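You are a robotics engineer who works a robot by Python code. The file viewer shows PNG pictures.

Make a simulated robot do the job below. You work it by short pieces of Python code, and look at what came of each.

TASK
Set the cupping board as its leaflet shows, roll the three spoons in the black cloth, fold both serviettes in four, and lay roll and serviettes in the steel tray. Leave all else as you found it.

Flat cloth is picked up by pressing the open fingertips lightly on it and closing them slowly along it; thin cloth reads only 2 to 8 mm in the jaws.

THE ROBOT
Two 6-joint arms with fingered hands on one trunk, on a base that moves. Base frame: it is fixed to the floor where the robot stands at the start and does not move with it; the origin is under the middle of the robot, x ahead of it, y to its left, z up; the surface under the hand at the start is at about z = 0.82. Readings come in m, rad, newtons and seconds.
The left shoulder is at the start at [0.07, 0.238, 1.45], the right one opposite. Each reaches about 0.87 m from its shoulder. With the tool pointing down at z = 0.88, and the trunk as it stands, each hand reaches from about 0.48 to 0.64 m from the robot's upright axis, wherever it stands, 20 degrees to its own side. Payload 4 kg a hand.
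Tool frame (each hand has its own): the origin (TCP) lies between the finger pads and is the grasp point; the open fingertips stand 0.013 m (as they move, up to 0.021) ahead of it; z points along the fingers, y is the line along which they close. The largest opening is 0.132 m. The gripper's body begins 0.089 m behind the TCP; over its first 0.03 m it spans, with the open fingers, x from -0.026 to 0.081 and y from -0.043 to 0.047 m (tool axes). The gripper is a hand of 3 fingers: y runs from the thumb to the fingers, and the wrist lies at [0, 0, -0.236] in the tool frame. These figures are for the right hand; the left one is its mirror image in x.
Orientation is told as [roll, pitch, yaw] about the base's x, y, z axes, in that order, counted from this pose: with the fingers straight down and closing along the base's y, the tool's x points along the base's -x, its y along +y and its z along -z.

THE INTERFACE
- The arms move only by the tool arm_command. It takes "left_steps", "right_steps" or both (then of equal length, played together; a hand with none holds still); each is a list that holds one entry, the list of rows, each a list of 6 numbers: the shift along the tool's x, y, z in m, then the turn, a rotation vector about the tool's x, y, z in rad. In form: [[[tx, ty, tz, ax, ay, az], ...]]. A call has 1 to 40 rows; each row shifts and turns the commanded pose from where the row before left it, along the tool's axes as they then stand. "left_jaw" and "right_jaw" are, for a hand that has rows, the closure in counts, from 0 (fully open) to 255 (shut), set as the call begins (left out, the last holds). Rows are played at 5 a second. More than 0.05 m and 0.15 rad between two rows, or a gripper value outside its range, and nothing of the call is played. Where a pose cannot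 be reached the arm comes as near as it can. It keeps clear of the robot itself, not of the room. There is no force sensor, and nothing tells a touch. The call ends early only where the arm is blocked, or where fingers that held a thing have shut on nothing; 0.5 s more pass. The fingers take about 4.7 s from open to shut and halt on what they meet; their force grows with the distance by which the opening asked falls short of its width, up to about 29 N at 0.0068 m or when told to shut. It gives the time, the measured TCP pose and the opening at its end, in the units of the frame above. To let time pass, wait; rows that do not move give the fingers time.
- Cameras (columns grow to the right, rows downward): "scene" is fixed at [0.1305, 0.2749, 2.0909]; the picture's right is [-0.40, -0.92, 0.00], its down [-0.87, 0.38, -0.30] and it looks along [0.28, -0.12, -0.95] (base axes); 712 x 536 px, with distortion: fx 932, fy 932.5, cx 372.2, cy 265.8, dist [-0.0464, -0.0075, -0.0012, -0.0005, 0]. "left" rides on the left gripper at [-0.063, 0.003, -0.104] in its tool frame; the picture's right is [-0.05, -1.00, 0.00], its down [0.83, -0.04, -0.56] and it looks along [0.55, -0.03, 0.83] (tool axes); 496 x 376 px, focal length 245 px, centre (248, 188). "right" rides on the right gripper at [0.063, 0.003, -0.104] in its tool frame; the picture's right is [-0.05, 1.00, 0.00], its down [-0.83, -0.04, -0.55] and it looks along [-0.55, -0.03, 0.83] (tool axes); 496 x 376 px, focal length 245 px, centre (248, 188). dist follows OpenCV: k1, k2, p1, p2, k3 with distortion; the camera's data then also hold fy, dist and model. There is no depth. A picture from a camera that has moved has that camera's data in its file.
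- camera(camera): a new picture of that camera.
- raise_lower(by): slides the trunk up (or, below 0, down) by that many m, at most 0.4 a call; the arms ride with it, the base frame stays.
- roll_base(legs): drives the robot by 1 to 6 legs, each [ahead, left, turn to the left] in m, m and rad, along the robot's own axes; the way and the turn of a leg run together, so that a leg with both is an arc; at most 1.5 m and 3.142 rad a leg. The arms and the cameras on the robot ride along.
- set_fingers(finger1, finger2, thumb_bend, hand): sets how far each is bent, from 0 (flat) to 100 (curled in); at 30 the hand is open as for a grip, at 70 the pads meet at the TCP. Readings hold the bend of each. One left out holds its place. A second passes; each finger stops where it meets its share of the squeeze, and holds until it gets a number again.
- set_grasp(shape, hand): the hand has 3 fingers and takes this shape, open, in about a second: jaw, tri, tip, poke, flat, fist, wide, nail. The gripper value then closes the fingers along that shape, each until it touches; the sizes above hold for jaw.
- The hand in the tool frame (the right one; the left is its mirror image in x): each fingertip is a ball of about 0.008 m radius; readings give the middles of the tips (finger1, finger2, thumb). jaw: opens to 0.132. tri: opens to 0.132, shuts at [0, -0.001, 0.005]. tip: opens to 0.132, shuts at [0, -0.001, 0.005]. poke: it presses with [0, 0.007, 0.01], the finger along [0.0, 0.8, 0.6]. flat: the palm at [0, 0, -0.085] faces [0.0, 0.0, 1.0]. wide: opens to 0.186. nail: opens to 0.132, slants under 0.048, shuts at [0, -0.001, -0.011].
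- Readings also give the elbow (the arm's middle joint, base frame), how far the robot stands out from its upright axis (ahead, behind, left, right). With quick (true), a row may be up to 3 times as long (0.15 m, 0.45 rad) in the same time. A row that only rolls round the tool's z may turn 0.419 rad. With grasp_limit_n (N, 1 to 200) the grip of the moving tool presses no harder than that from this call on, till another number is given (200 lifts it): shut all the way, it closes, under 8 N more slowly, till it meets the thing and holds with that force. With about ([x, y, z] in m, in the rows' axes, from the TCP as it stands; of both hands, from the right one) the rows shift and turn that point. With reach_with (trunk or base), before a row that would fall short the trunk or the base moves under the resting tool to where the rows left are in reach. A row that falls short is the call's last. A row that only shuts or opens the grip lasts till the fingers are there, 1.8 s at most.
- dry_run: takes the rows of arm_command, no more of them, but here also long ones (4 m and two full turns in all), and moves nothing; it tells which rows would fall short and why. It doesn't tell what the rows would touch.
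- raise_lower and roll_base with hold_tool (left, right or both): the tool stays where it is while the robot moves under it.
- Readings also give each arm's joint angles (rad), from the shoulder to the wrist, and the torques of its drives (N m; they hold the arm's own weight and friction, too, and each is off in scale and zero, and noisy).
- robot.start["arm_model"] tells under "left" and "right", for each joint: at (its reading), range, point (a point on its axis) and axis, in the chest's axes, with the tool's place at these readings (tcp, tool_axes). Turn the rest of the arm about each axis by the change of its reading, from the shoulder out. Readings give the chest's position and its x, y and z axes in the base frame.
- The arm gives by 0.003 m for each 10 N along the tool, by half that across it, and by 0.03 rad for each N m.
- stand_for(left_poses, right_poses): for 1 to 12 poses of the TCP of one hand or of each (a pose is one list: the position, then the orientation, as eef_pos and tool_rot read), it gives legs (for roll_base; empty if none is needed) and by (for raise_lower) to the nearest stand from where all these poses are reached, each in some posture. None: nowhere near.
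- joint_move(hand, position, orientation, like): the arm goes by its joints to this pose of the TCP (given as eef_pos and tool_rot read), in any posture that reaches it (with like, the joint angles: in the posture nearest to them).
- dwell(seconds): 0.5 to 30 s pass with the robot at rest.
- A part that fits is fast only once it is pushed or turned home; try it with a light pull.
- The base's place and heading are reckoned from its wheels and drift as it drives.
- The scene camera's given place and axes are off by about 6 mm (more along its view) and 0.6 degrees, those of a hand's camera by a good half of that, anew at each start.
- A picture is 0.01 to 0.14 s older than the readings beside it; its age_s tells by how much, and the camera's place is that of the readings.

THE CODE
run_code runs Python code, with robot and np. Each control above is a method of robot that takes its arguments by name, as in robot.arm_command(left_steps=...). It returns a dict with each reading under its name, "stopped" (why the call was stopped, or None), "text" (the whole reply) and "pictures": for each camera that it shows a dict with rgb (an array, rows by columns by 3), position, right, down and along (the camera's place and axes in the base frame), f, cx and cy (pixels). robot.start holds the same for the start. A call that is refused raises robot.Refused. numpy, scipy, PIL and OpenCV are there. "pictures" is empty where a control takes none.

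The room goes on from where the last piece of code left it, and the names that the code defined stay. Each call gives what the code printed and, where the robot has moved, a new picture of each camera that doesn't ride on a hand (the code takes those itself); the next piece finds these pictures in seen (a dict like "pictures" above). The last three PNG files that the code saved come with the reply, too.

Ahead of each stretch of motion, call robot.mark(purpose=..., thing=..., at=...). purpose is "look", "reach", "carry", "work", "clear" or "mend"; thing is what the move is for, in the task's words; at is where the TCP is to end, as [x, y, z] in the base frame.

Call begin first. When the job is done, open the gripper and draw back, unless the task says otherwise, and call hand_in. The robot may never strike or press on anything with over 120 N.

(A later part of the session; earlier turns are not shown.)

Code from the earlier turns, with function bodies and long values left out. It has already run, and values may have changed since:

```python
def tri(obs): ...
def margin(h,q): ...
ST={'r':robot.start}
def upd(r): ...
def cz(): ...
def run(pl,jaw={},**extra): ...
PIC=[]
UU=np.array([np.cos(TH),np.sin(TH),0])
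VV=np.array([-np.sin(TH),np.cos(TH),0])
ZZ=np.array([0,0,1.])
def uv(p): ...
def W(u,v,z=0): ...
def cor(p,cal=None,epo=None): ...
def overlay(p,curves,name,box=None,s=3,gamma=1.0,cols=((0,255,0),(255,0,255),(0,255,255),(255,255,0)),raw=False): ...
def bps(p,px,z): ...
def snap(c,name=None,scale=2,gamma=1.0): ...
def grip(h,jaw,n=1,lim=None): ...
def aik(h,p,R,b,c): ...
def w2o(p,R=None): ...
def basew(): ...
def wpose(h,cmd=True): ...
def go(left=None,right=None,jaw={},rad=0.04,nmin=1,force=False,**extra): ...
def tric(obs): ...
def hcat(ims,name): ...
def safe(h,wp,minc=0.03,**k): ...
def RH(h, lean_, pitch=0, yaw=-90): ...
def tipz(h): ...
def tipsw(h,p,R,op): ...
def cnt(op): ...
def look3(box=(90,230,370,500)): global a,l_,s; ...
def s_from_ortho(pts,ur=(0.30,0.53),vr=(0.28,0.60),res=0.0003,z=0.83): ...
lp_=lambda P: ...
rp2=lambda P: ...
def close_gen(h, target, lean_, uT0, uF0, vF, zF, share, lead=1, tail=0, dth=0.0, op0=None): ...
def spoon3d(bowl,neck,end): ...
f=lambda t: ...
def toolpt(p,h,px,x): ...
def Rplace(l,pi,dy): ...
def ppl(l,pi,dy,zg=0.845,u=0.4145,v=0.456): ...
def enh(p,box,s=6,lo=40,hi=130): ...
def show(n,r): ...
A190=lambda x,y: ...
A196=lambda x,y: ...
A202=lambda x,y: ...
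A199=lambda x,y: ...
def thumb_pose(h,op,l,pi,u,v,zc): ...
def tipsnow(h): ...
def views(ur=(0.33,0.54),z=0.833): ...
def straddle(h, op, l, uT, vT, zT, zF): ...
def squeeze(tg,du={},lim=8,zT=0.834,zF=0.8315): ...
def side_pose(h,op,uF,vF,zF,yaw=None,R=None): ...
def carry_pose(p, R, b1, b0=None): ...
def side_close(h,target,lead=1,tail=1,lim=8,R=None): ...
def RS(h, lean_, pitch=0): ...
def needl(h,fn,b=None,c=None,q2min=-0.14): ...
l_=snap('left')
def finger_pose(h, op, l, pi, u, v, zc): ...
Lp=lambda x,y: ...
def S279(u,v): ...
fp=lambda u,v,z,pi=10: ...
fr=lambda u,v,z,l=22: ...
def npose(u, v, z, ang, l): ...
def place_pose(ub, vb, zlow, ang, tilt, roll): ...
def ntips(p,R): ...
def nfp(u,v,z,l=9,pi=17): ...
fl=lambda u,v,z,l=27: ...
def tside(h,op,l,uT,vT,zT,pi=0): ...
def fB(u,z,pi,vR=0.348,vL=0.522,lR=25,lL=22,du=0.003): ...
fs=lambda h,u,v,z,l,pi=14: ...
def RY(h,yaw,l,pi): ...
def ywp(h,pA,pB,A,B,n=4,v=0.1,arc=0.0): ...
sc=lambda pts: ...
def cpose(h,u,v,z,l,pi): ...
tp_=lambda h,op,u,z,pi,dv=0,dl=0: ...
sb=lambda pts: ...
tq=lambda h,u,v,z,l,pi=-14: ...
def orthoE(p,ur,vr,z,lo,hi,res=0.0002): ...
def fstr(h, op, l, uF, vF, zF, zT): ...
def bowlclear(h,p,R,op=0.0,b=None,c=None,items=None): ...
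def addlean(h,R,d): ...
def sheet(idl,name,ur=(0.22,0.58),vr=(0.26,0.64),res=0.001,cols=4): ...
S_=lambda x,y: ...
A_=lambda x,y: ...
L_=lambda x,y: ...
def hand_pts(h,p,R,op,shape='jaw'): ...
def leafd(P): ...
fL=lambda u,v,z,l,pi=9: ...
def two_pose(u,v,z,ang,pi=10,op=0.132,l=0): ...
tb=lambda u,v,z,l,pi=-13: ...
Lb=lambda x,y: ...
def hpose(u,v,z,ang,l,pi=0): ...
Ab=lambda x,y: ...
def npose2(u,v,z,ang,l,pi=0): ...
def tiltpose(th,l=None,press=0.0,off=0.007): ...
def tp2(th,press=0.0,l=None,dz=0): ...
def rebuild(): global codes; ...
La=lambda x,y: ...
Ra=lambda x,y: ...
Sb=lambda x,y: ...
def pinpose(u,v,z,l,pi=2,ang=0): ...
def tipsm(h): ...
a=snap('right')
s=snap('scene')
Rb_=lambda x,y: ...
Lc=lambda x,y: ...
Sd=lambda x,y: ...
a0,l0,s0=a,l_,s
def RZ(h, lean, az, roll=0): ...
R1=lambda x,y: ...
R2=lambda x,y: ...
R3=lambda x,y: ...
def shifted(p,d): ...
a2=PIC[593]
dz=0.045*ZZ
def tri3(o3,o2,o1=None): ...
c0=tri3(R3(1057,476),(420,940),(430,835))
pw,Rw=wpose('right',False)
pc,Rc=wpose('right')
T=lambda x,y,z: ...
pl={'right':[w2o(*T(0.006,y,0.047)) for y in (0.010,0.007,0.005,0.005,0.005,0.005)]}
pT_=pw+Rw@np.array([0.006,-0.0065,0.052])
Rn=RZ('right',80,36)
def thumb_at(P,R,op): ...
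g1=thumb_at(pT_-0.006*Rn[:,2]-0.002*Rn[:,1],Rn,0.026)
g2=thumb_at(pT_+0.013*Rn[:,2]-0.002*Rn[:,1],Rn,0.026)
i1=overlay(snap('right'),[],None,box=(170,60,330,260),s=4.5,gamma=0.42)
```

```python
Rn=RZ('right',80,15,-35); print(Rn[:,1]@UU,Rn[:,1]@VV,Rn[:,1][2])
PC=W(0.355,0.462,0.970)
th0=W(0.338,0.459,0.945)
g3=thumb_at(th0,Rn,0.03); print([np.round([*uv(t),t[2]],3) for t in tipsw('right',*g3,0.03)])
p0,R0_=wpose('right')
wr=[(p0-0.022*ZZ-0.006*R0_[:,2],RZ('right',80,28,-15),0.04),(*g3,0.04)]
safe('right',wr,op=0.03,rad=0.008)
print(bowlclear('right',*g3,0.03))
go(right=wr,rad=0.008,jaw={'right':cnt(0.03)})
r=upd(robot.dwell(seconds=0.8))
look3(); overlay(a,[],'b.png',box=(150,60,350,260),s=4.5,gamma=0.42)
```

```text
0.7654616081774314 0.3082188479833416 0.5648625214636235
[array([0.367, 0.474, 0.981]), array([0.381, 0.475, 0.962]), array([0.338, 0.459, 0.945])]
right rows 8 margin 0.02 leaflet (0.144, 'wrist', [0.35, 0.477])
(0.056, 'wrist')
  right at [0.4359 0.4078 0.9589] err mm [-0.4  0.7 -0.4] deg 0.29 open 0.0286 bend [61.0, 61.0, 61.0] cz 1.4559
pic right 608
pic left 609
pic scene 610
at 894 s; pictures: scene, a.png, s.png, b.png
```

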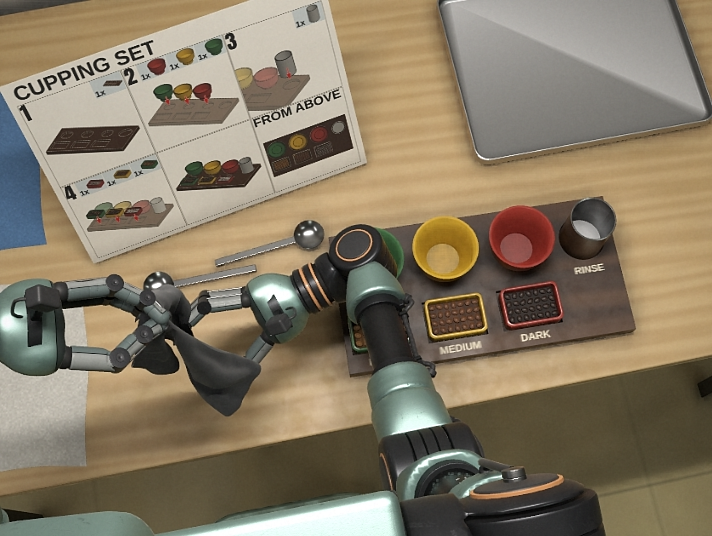

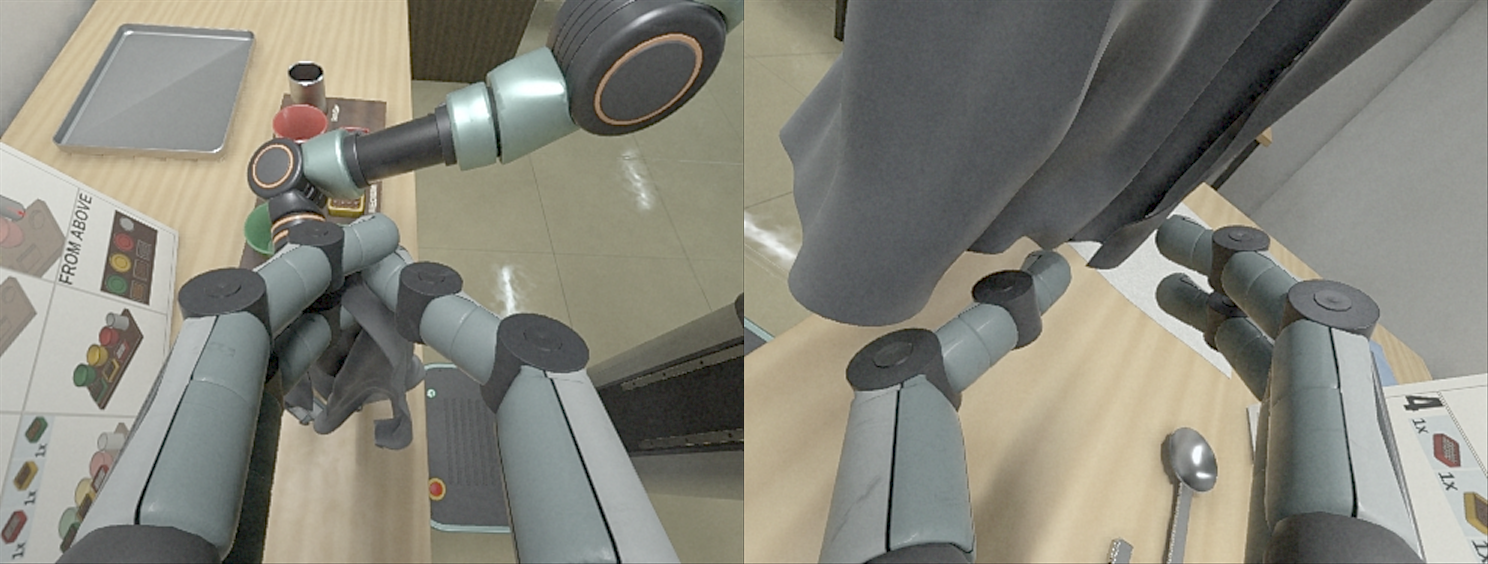

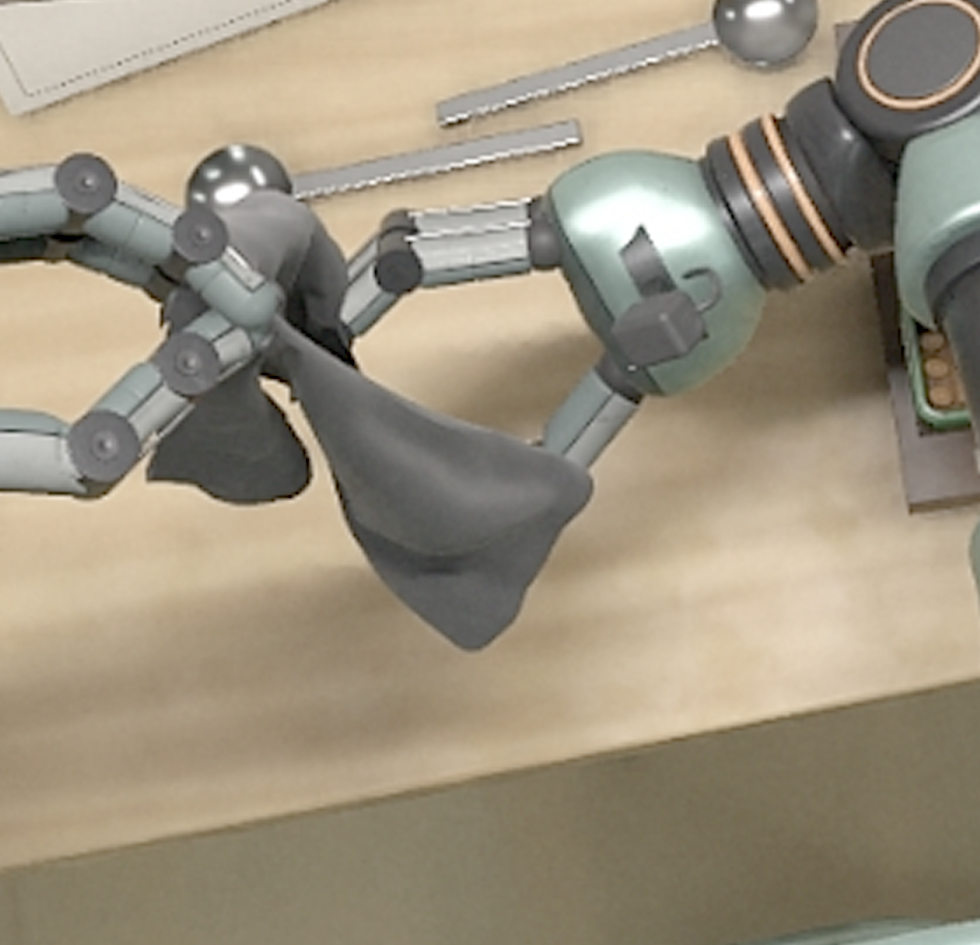

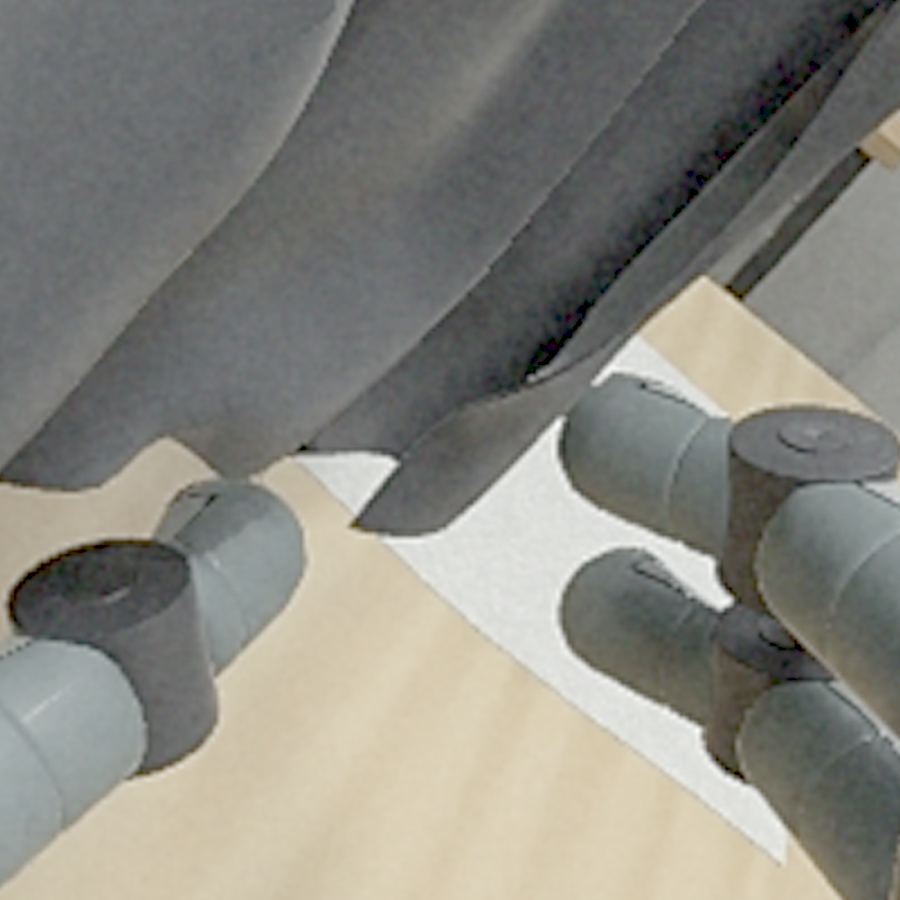

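```python
a3=PIC[597]; R3=lambda x,y:(a3,170+(x-720)/4.5,60+y/4.5); R4=lambda x,y:(a,150+x/4.5,60+y/4.5)
pw,Rw=wpose('right',False)
for nm,o in dict(corner=[R3(1057,476),R4(351,527)],curl=[R3(1133,445),R4(440,528)],fold=[R3(955,472),R4(240,480)],notch=[R3(885,462),R4(165,437)]).items():
    t=tric(o); show(nm,t); print((Rw.T@(t[0]-pw)).round(4))
```

```text
corner [0.3481 0.4512] 0.9634 [0.0023 0.0023]
[ 0.0092 -0.008  -0.0099]
curl [0.3559 0.4629] 0.9622 [0.0019 0.0019]
[ 0.0034  0.001  -0.0006]
fold [0.3376 0.4395] 0.97 [0.0018 0.0018]
[ 0.0208 -0.016  -0.0194]
notch [0.3319 0.4313] 0.9762 [0.0015 0.0015]
[ 0.0293 -0.0194 -0.0267]
at 894 s; pictures: none, as the robot has not moved
```

```python
pc,Rc=wpose('right')
T=lambda x,y,z:(pc+Rc@np.array([x,y,z]),Rc)
pl={'right':[w2o(*T(*np.array([0.014,0.002,-0.0085])*t)) for t in (0.1,0.3,0.55,0.8,1,1,1,1)]}
run(pl,{'right':255},grasp_limit_n=8)
print(ST['r']['right_fingertips'])
look3(); overlay(a,[],'b.png',box=(150,60,350,260),s=4.5,gamma=0.42)
```

```text
right at [0.4301 0.4013 0.9726] err mm [-0.5  0.9 -0.6] deg 0.32 open 0.0 bend [71.0, 72.0, 70.0] cz 1.4559
[[0.0113, 0.0035, 0.007], [-0.0121, 0.0021, 0.0049], [0.0002, -0.005, 0.0048]]
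pic right 611
pic left 612
pic scene 613
at 899 s; pictures: scene, a.png, s.png, b.png
```

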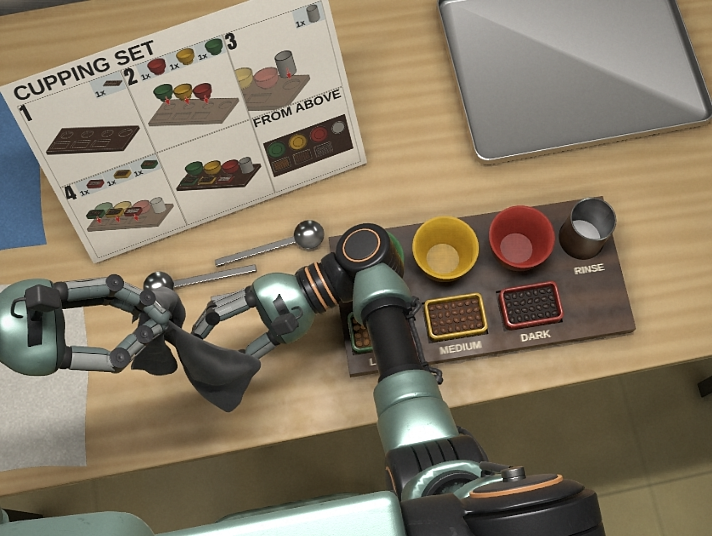

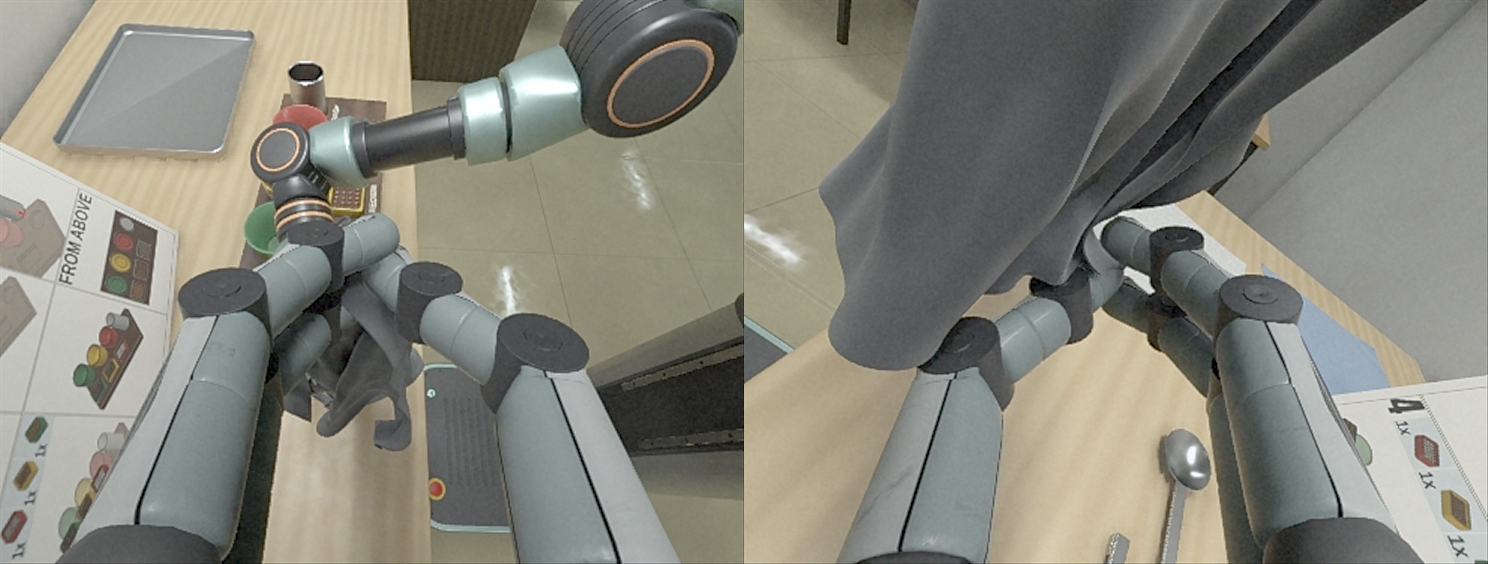

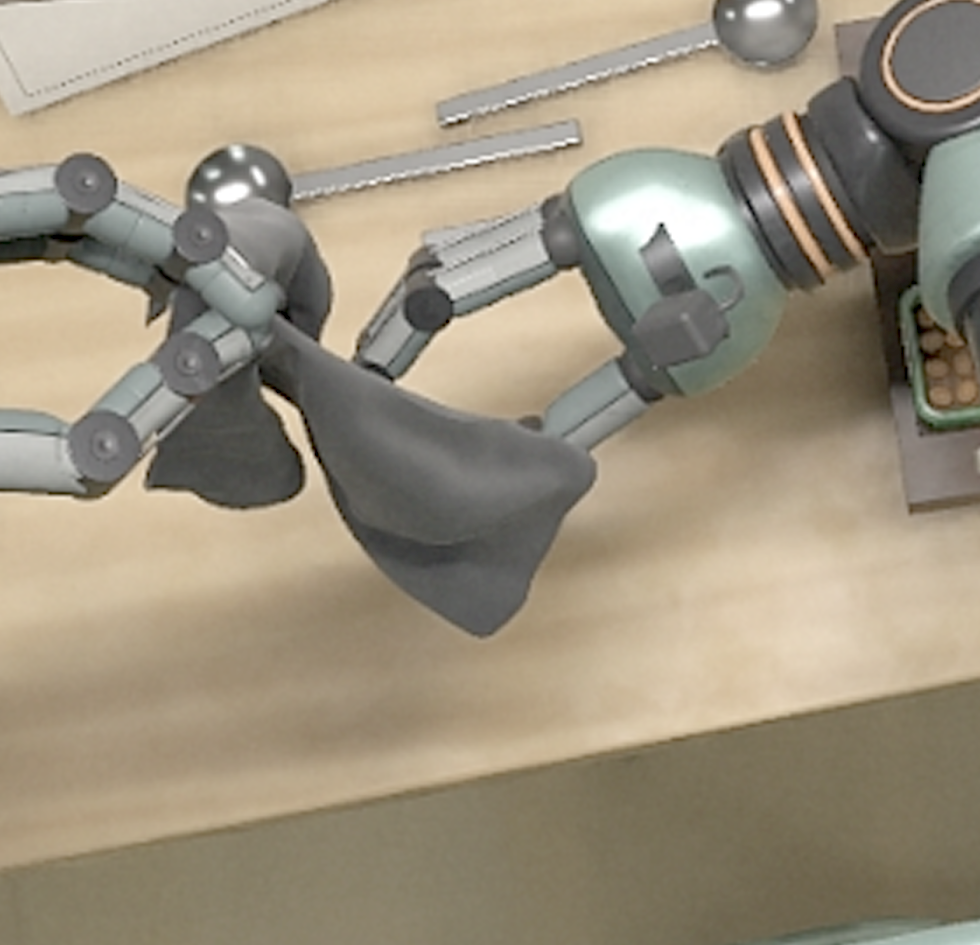

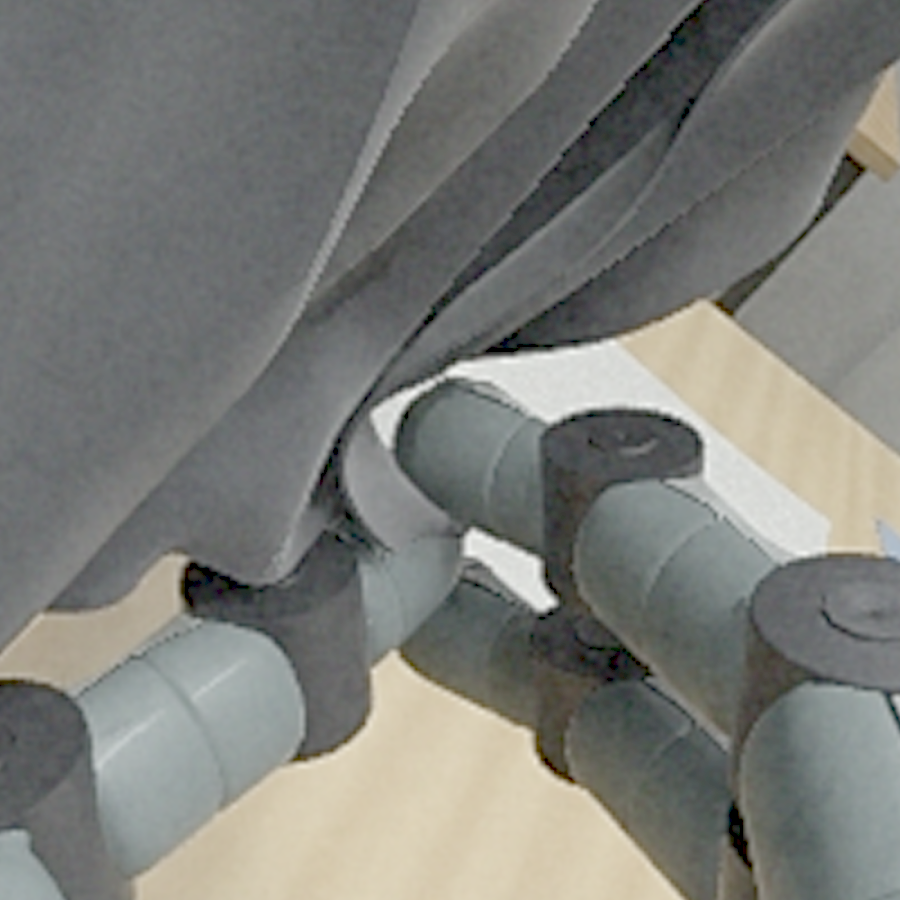

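```python
wr=[(W(0.35,0.39,1.01),RZ('right',72,8,-20),0.07),(W(0.345,0.335,1.12),RZ('right',55,0,0),0.09)]
wl=[(W(0.335,0.535,1.13),RH('left',50,0),0.05)]
safe('right',wr,op=0.0); safe('left',wl,op=0.0)
robot.mark(purpose='work',thing='black cloth (spread it)',at=[float(x) for x in w2o(wr[-1][0])])
go(left=wl,right=wr)
r=upd(robot.dwell(seconds=0.6))
look3()
```

```text
right rows 13 margin 0.12 leaflet (0.212, 'f1', [0.352, 0.447])
left rows 11 margin 0.12 leaflet (0.267, 'f1', [0.335, 0.535])
  left at [0.4263 0.4846 1.1289] err mm [ 0.2  2.4 -1.1] deg 0.27 open 0.0 bend [72.0, 71.0, 70.0] cz 1.4559
  right at [0.4033 0.2846 1.1203] err mm [0.1 1.3 0.3] deg 0.40 open 0.0 bend [71.0, 72.0, 70.0] cz 1.4559
pic right 614
pic left 615
pic scene 616
at 904 s; pictures: scene, a.png, s.png
```

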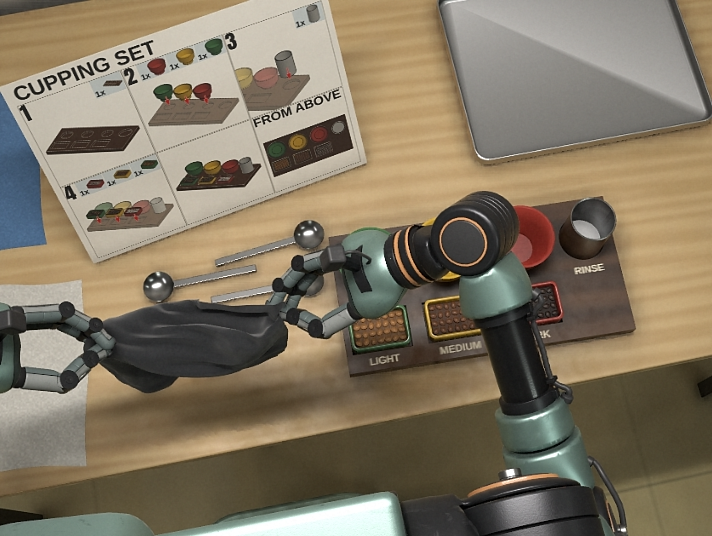

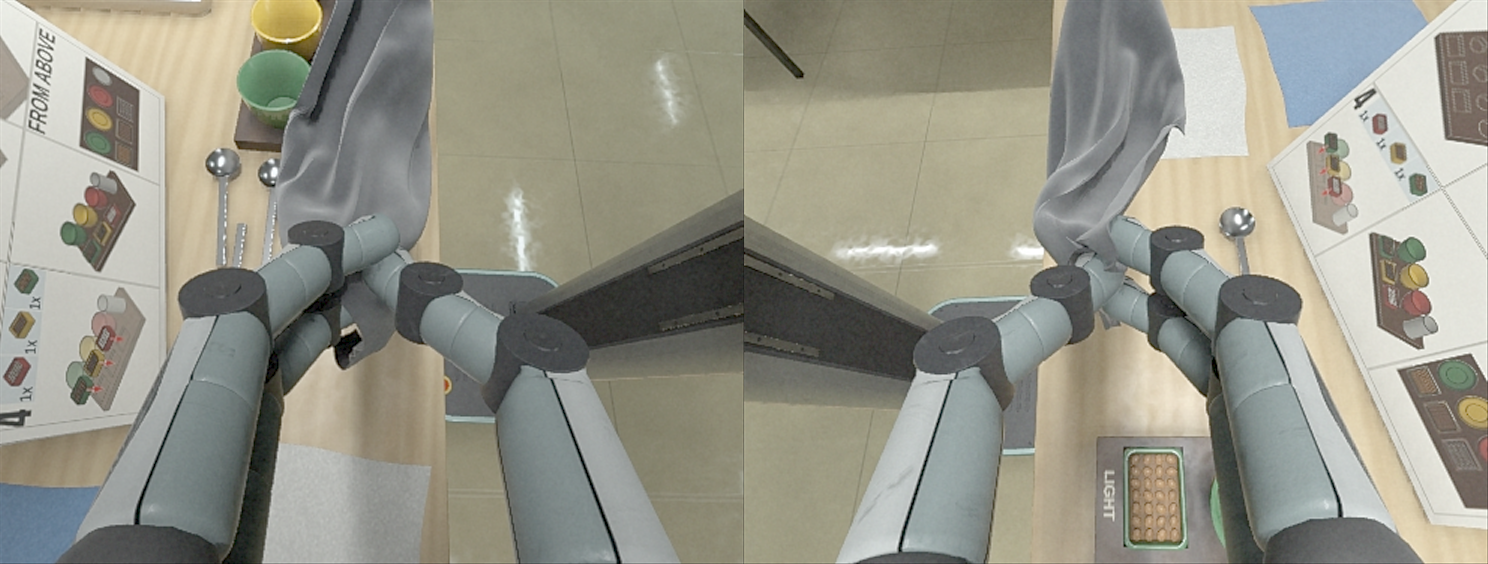

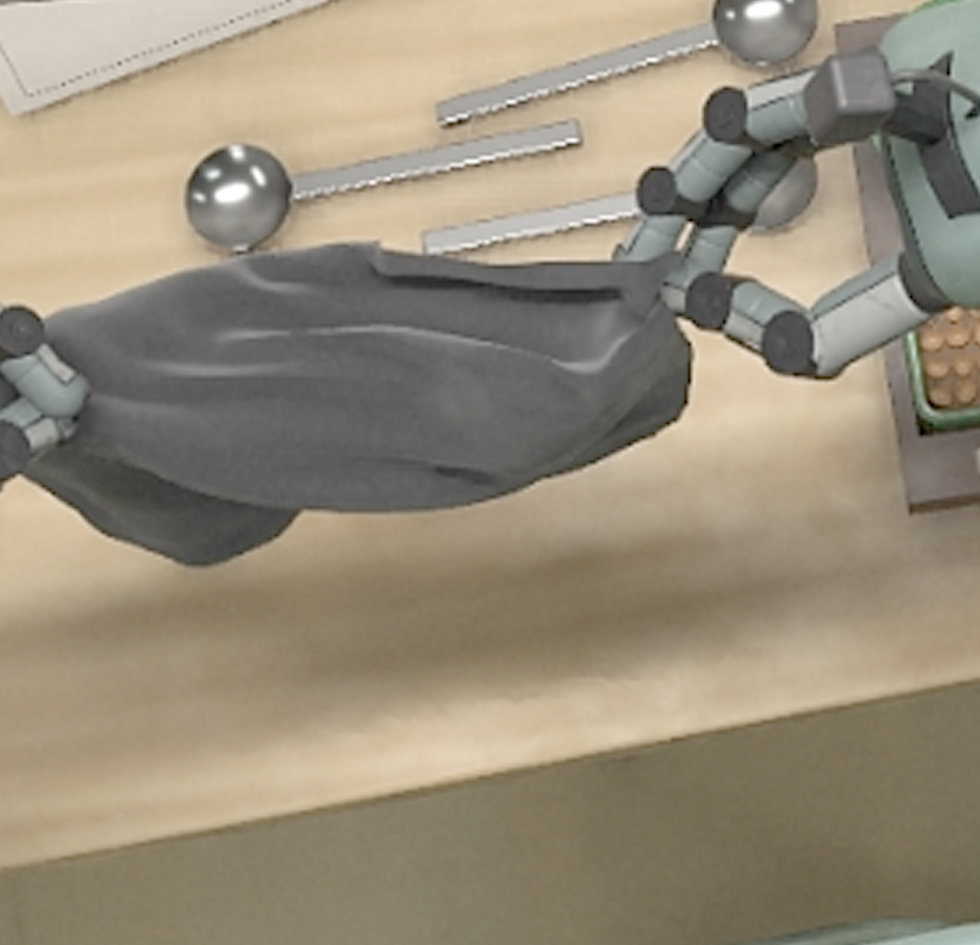

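```python
for c_ in (1.456,1.49):
  for P_,l,az in (((0.35,0.43,1.21),62,10),((0.35,0.42,1.21),70,20),((0.35,0.42,1.21),80,20),((0.33,0.42,1.20),70,10),((0.33,0.42,1.20),60,0)):
    q=aik('right',W(*P_),RZ('right',l,az),basew(),c_); print(c_,P_,l,az,q.round(2),margin('right',q).round(2))
for P_,l,az in (((0.31,0.48,1.0),60,0),((0.37,0.55,0.98),78,-15),((0.36,0.43,0.96),80,-15),((0.30,0.43,0.96),80,15)):
    q=aik('left',W(*P_),RZ('left',l,az),basew(),cz()); print(P_,l,az,q.round(2),margin('left',q).round(2))
```

```text
1.456 (0.35, 0.43, 1.21) 62 10 [ 0.15 -0.16  0.    2.09  1.11 -2.07  0.53] [ 1.3   0.01  0.42  1.75 -0.07  2.47]
1.456 (0.35, 0.42, 1.21) 70 20 [ 0.22 -0.07  0.    1.9   1.36 -2.07  0.45] [ 1.37  0.1   0.61  1.5  -0.06  2.55]
1.456 (0.35, 0.42, 1.21) 80 20 [ 0.18 -0.03  0.    1.82  1.53 -1.97  0.39] [1.33 0.15 0.7  1.34 0.04 2.61]
1.456 (0.33, 0.42, 1.2) 70 10 [ 0.04 -0.04  0.    2.09  1.32 -1.92  0.49] [1.19 0.14 0.42 1.54 0.09 2.51]
1.456 (0.33, 0.42, 1.2) 60 0 [-0.01 -0.16  0.    2.28  1.02 -1.99  0.58] [1.14 0.02 0.23 1.84 0.02 2.42]
1.49 (0.35, 0.43, 1.21) 62 10 [ 0.1  -0.15  0.    2.04  1.08 -2.03  0.42] [ 1.25  0.02  0.47  1.78 -0.02  2.58]
1.49 (0.35, 0.42, 1.21) 70 20 [ 0.17 -0.07  0.    1.84  1.32 -2.04  0.34] [ 1.33  0.11  0.67  1.55 -0.04  2.67]
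1.49 (0.35, 0.42, 1.21) 80 20 [ 0.15 -0.03  0.    1.74  1.49 -1.96  0.28] [1.3  0.15 0.77 1.38 0.04 2.72]
1.49 (0.33, 0.42, 1.2) 70 10 [-0.01 -0.04  0.    2.03  1.29 -1.89  0.38] [1.15 0.14 0.49 1.57 0.12 2.63]
1.49 (0.33, 0.42, 1.2) 60 0 [-0.07 -0.14  0.    2.22  1.   -1.93  0.47] [1.08 0.03 0.29 1.87 0.08 2.53]
(0.31, 0.48, 1.0) 60 0 [-0.25  0.06  0.    1.85  1.1  -1.57  0.03] [0.9  0.23 0.66 1.76 0.44 2.97]
(0.37, 0.55, 0.98) 78 -15 [ 0.22  0.2   0.    1.01  1.45 -1.85 -0.41] [1.37 0.38 0.98 1.41 0.16 2.59]
(0.36, 0.43, 0.96) 80 -15 [ 0.21 -0.03  0.    0.96  1.28 -1.73 -0.44] [1.36 0.15 0.93 1.58 0.28 2.56]
(0.3, 0.43, 0.96) 80 15 [-0.36 -0.04  0.    1.55  1.46 -1.26 -0.35] [0.79 0.13 0.96 1.4  0.74 2.65]
at 904 s; pictures: none, as the robot has not moved
```

```python
wr=[(W(0.33,0.42,1.20),RZ('right',72,10),0.06)]
wl=[(W(0.32,0.52,1.06),RH('left',56,0),0.08),(W(0.305,0.465,1.0),RH('left',64,0),0.08)]
safe('right',wr,op=0.0); safe('left',wl,op=0.0)
robot.mark(purpose='work',thing='black cloth (hang it from one corner)',at=[float(x) for x in w2o(wr[-1][0])])
go(left=wl,right=wr)
grip('left',cnt(0.03),1,lim=8)
wl=[(W(0.33,0.565,1.0),RZ('left',78,-8),0.09)]
robot.mark(purpose='reach',thing='black cloth, second corner',at=[float(x) for x in w2o(W(0.35,0.45,0.96))])
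go(left=wl)
r=upd(robot.dwell(seconds=1.0))
look3()
```

```text
right rows 11 margin 0.12 leaflet (0.301, 'f1', [0.344, 0.342])
left rows 11 margin 0.20 leaflet (0.236, 'f1', [0.305, 0.465])
  left at [0.3846 0.4201 0.9989] err mm [-0.5  2.  -1.1] deg 0.17 open 0.0 bend [72.0, 71.0, 70.0] cz 1.4559
  right at [0.4021 0.3709 1.1997] err mm [-0.3  1.3 -0.3] deg 0.12 open 0.0 bend [71.0, 72.0, 70.0] cz 1.4559
 grip left t 908.9 open 0.0315 bend [61.0, 61.0, 60.0] tips [[-0.0125, 0.0227, 0.0047], [0.0113, 0.0232, 0.0049], [0.0006, -0.025, 0.0039]] None
  left at [0.4265 0.5149 0.999 ] err mm [ 0.4  2.2 -1. ] deg 0.35 open 0.0308 bend [61.0, 61.0, 61.0] cz 1.4559
pic right 617
pic left 618
pic scene 619
at 914 s; pictures: scene, a.png, s.png
```

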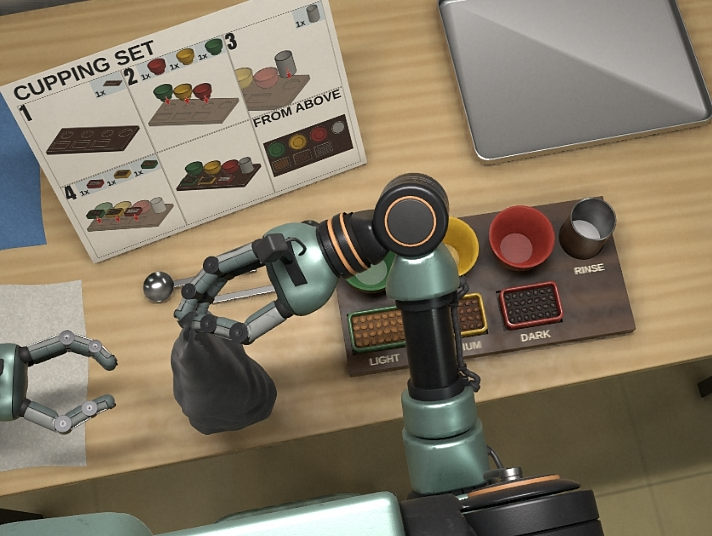

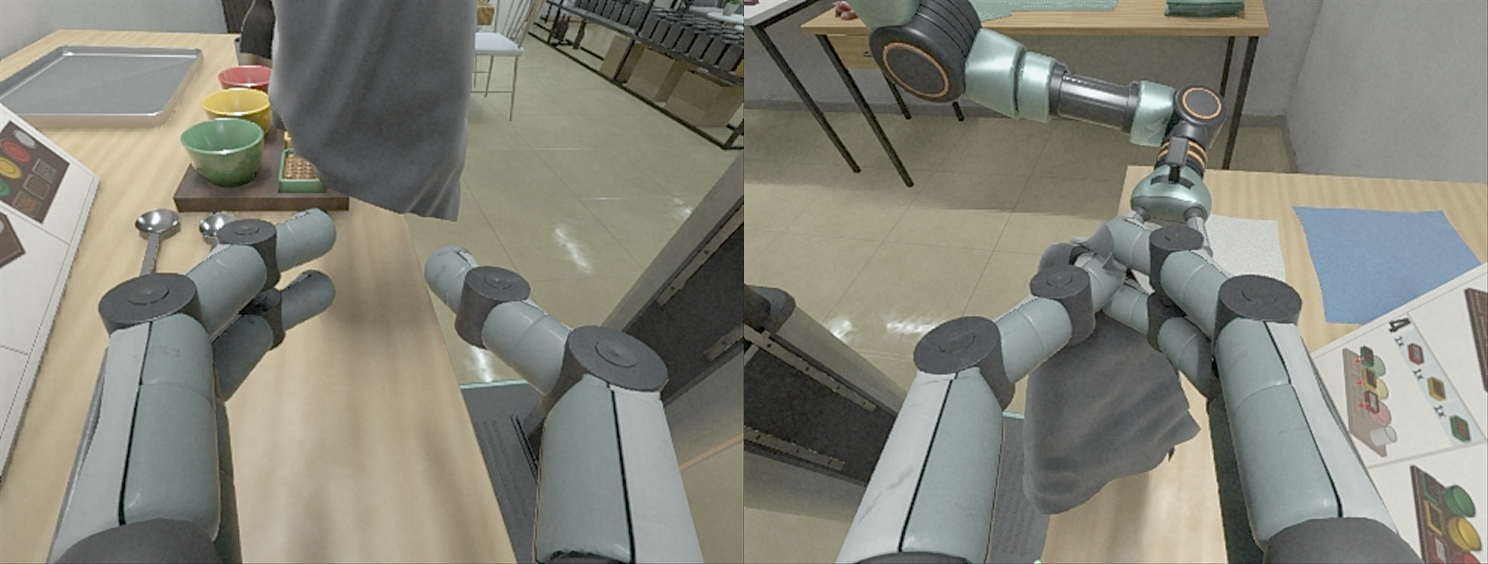

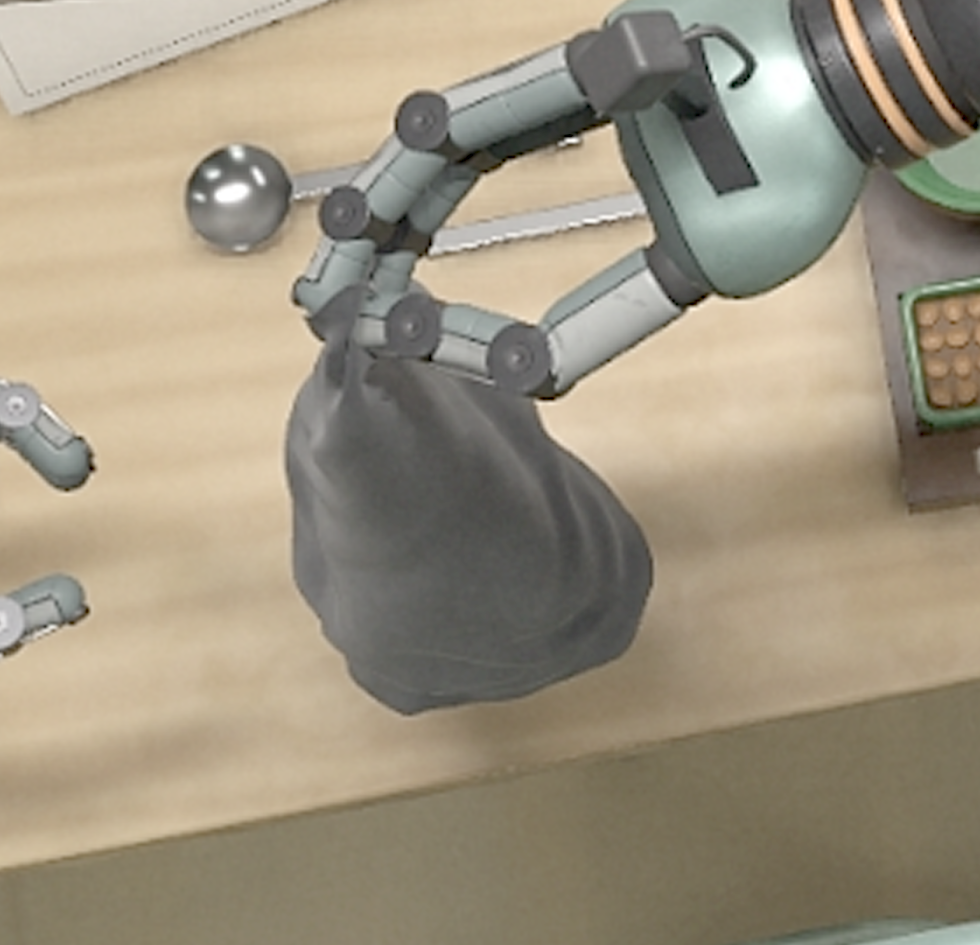

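```python
overlay(l_,[],'b.png',box=(150,0,330,170),s=6,gamma=0.42)
overlay(a,[],'c.png',box=(170,180,330,360),s=6,gamma=0.42)
print(tipsm('right'))
print(uv(bps(l_,np.array([[457/1.5,221/1.5]]),0.90)[0]),uv(bps(l_,np.array([[457/1.5,221/1.5]]),0.94)[0]),uv(bps(l_,np.array([[457/1.5,221/1.5]]),0.87)[0]))
```

```text
[(0.3315, 0.432, 1.2084), (0.3317, 0.4226, 1.1868), (0.3241, 0.4251, 1.1985)]
[0.2335 0.4083] [0.2581 0.461 ] [0.2151 0.3687]
at 914 s; pictures: b.png, c.png
```

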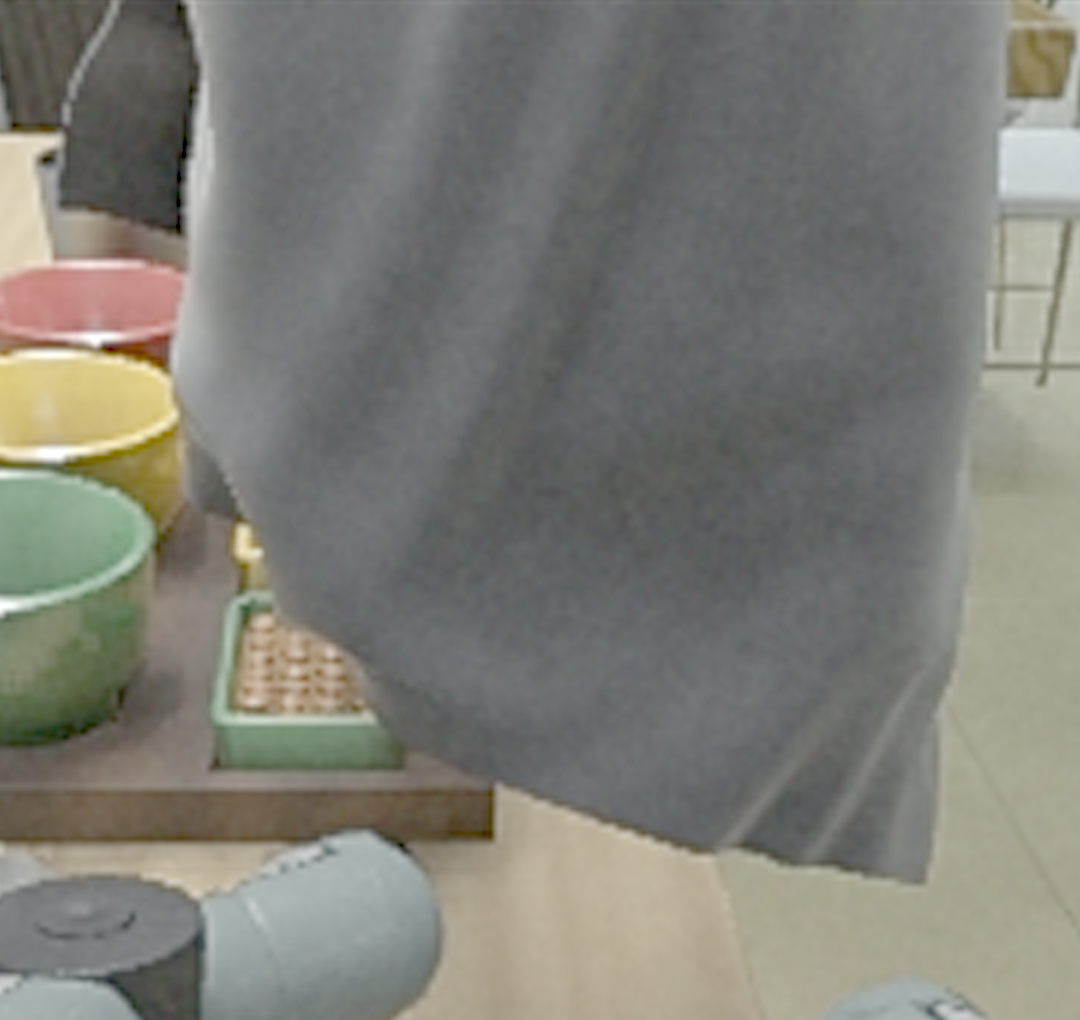

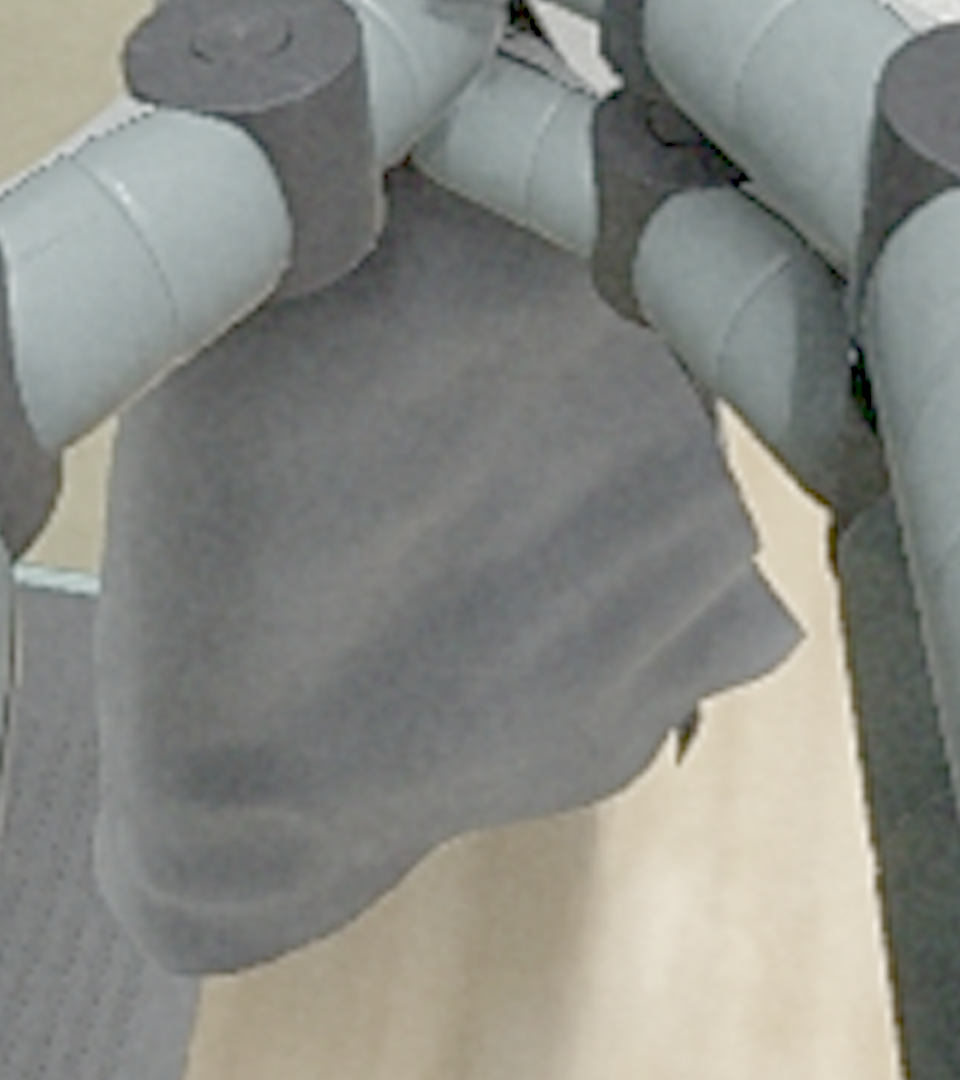

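```python
Lb=lambda x,y:(l_,150+x/6,y/6); Rc_=lambda x,y:(a,170+x/6,180+y/6); Sb=lambda x,y:(s,*sc([(x,y)])[0])
for nm,o in dict(BR=[Lb(60,205),Rc_(803,635)],BR2=[Lb(60,205),Rc_(680,765)],k=[Lb(65,110),Rc_(755,555)],k2=[Lb(65,110),Rc_(803,635)],BL=[Lb(925,880),Sb(408,715)],t=[Lb(190,502),Rc_(680,765)]).items(): show(nm,tric(o))
for v in (0.47,0.45,0.43,0.41,0.39):
    q=cor(l_); 
    def atv(px,v):
        P1=bps(l_,np.array([px]),0.9)[0]; P2=bps(l_,np.array([px]),1.0)[0]; t=(v-uv(P1)[1])/(uv(P2)[1]-uv(P1)[1]); P=P1+t*(P2-P1); return np.round([*uv(P),P[2],np.linalg.norm(P-W(0.328,0.428,1.203))],3)
    print(v,atv(Lb(175,370)[1:],v),atv(Lb(190,502)[1:],v),atv(Lb(60,205)[1:],v),atv(Lb(925,880)[1:],v))
```

```text
BR [0.3833 0.4298] 1.029 [0.0016 0.0016]
BR2 [0.3753 0.4087] 1.0233 [0.0131 0.0131]
k [0.3763 0.4389] 1.0409 [0.0046 0.0046]
k2 [0.3816 0.4267] 1.0387 [0.0012 0.0012]
BL [0.2565 0.4621] 0.9406 [0.0025 0.0025]
t [0.3699 0.4157] 0.9849 [0.0057 0.0057]
0.47 [0.369 0.47  1.023 0.189] [0.369 0.47  1.008 0.204] [0.378 0.47  1.039 0.176] [0.263 0.47  0.948 0.267]
0.45 [0.371 0.45  1.016 0.193] [0.372 0.45  1.    0.209] [0.382 0.45  1.034 0.178] [0.254 0.45  0.933 0.281]
0.43 [0.373 0.43  1.009 0.199] [0.374 0.43  0.991 0.217] [0.385 0.43  1.029 0.183] [0.244 0.43  0.917 0.298]
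0.41 [0.376 0.41  1.003 0.207] [0.376 0.41  0.983 0.226] [0.388 0.41  1.024 0.19 ] [0.235 0.41  0.902 0.315]
0.39 [0.378 0.39  0.996 0.216] [0.379 0.39  0.974 0.237] [0.392 0.39  1.019 0.198] [0.226 0.39  0.887 0.334]
at 914 s; pictures: none, as the robot has not moved
```

```python
hcat([overlay(a,[],None,box=(185,125,285,215),s=7,gamma=0.42),overlay(PIC[614],[],None,box=(185,60,305,215),s=4.06,gamma=0.42)],'b.png')
hcat([overlay(s,[],None,box=(165,295,255,385),s=7,gamma=0.45),overlay(PIC[616],[],None,box=(180,280,300,370),s=7,gamma=0.45)],'c.png')
hcat([overlay(PIC[615],[],None,box=(170,0,300,170),s=5,gamma=0.42),overlay(PIC[593],[],None,box=(200,90,290,260),s=5,gamma=0.35),overlay(PIC[597],[],None,box=(210,0,300,170),s=5,gamma=0.35)],'d.png')
```

```text
at 914 s; pictures: b.png, c.png, d.png
```

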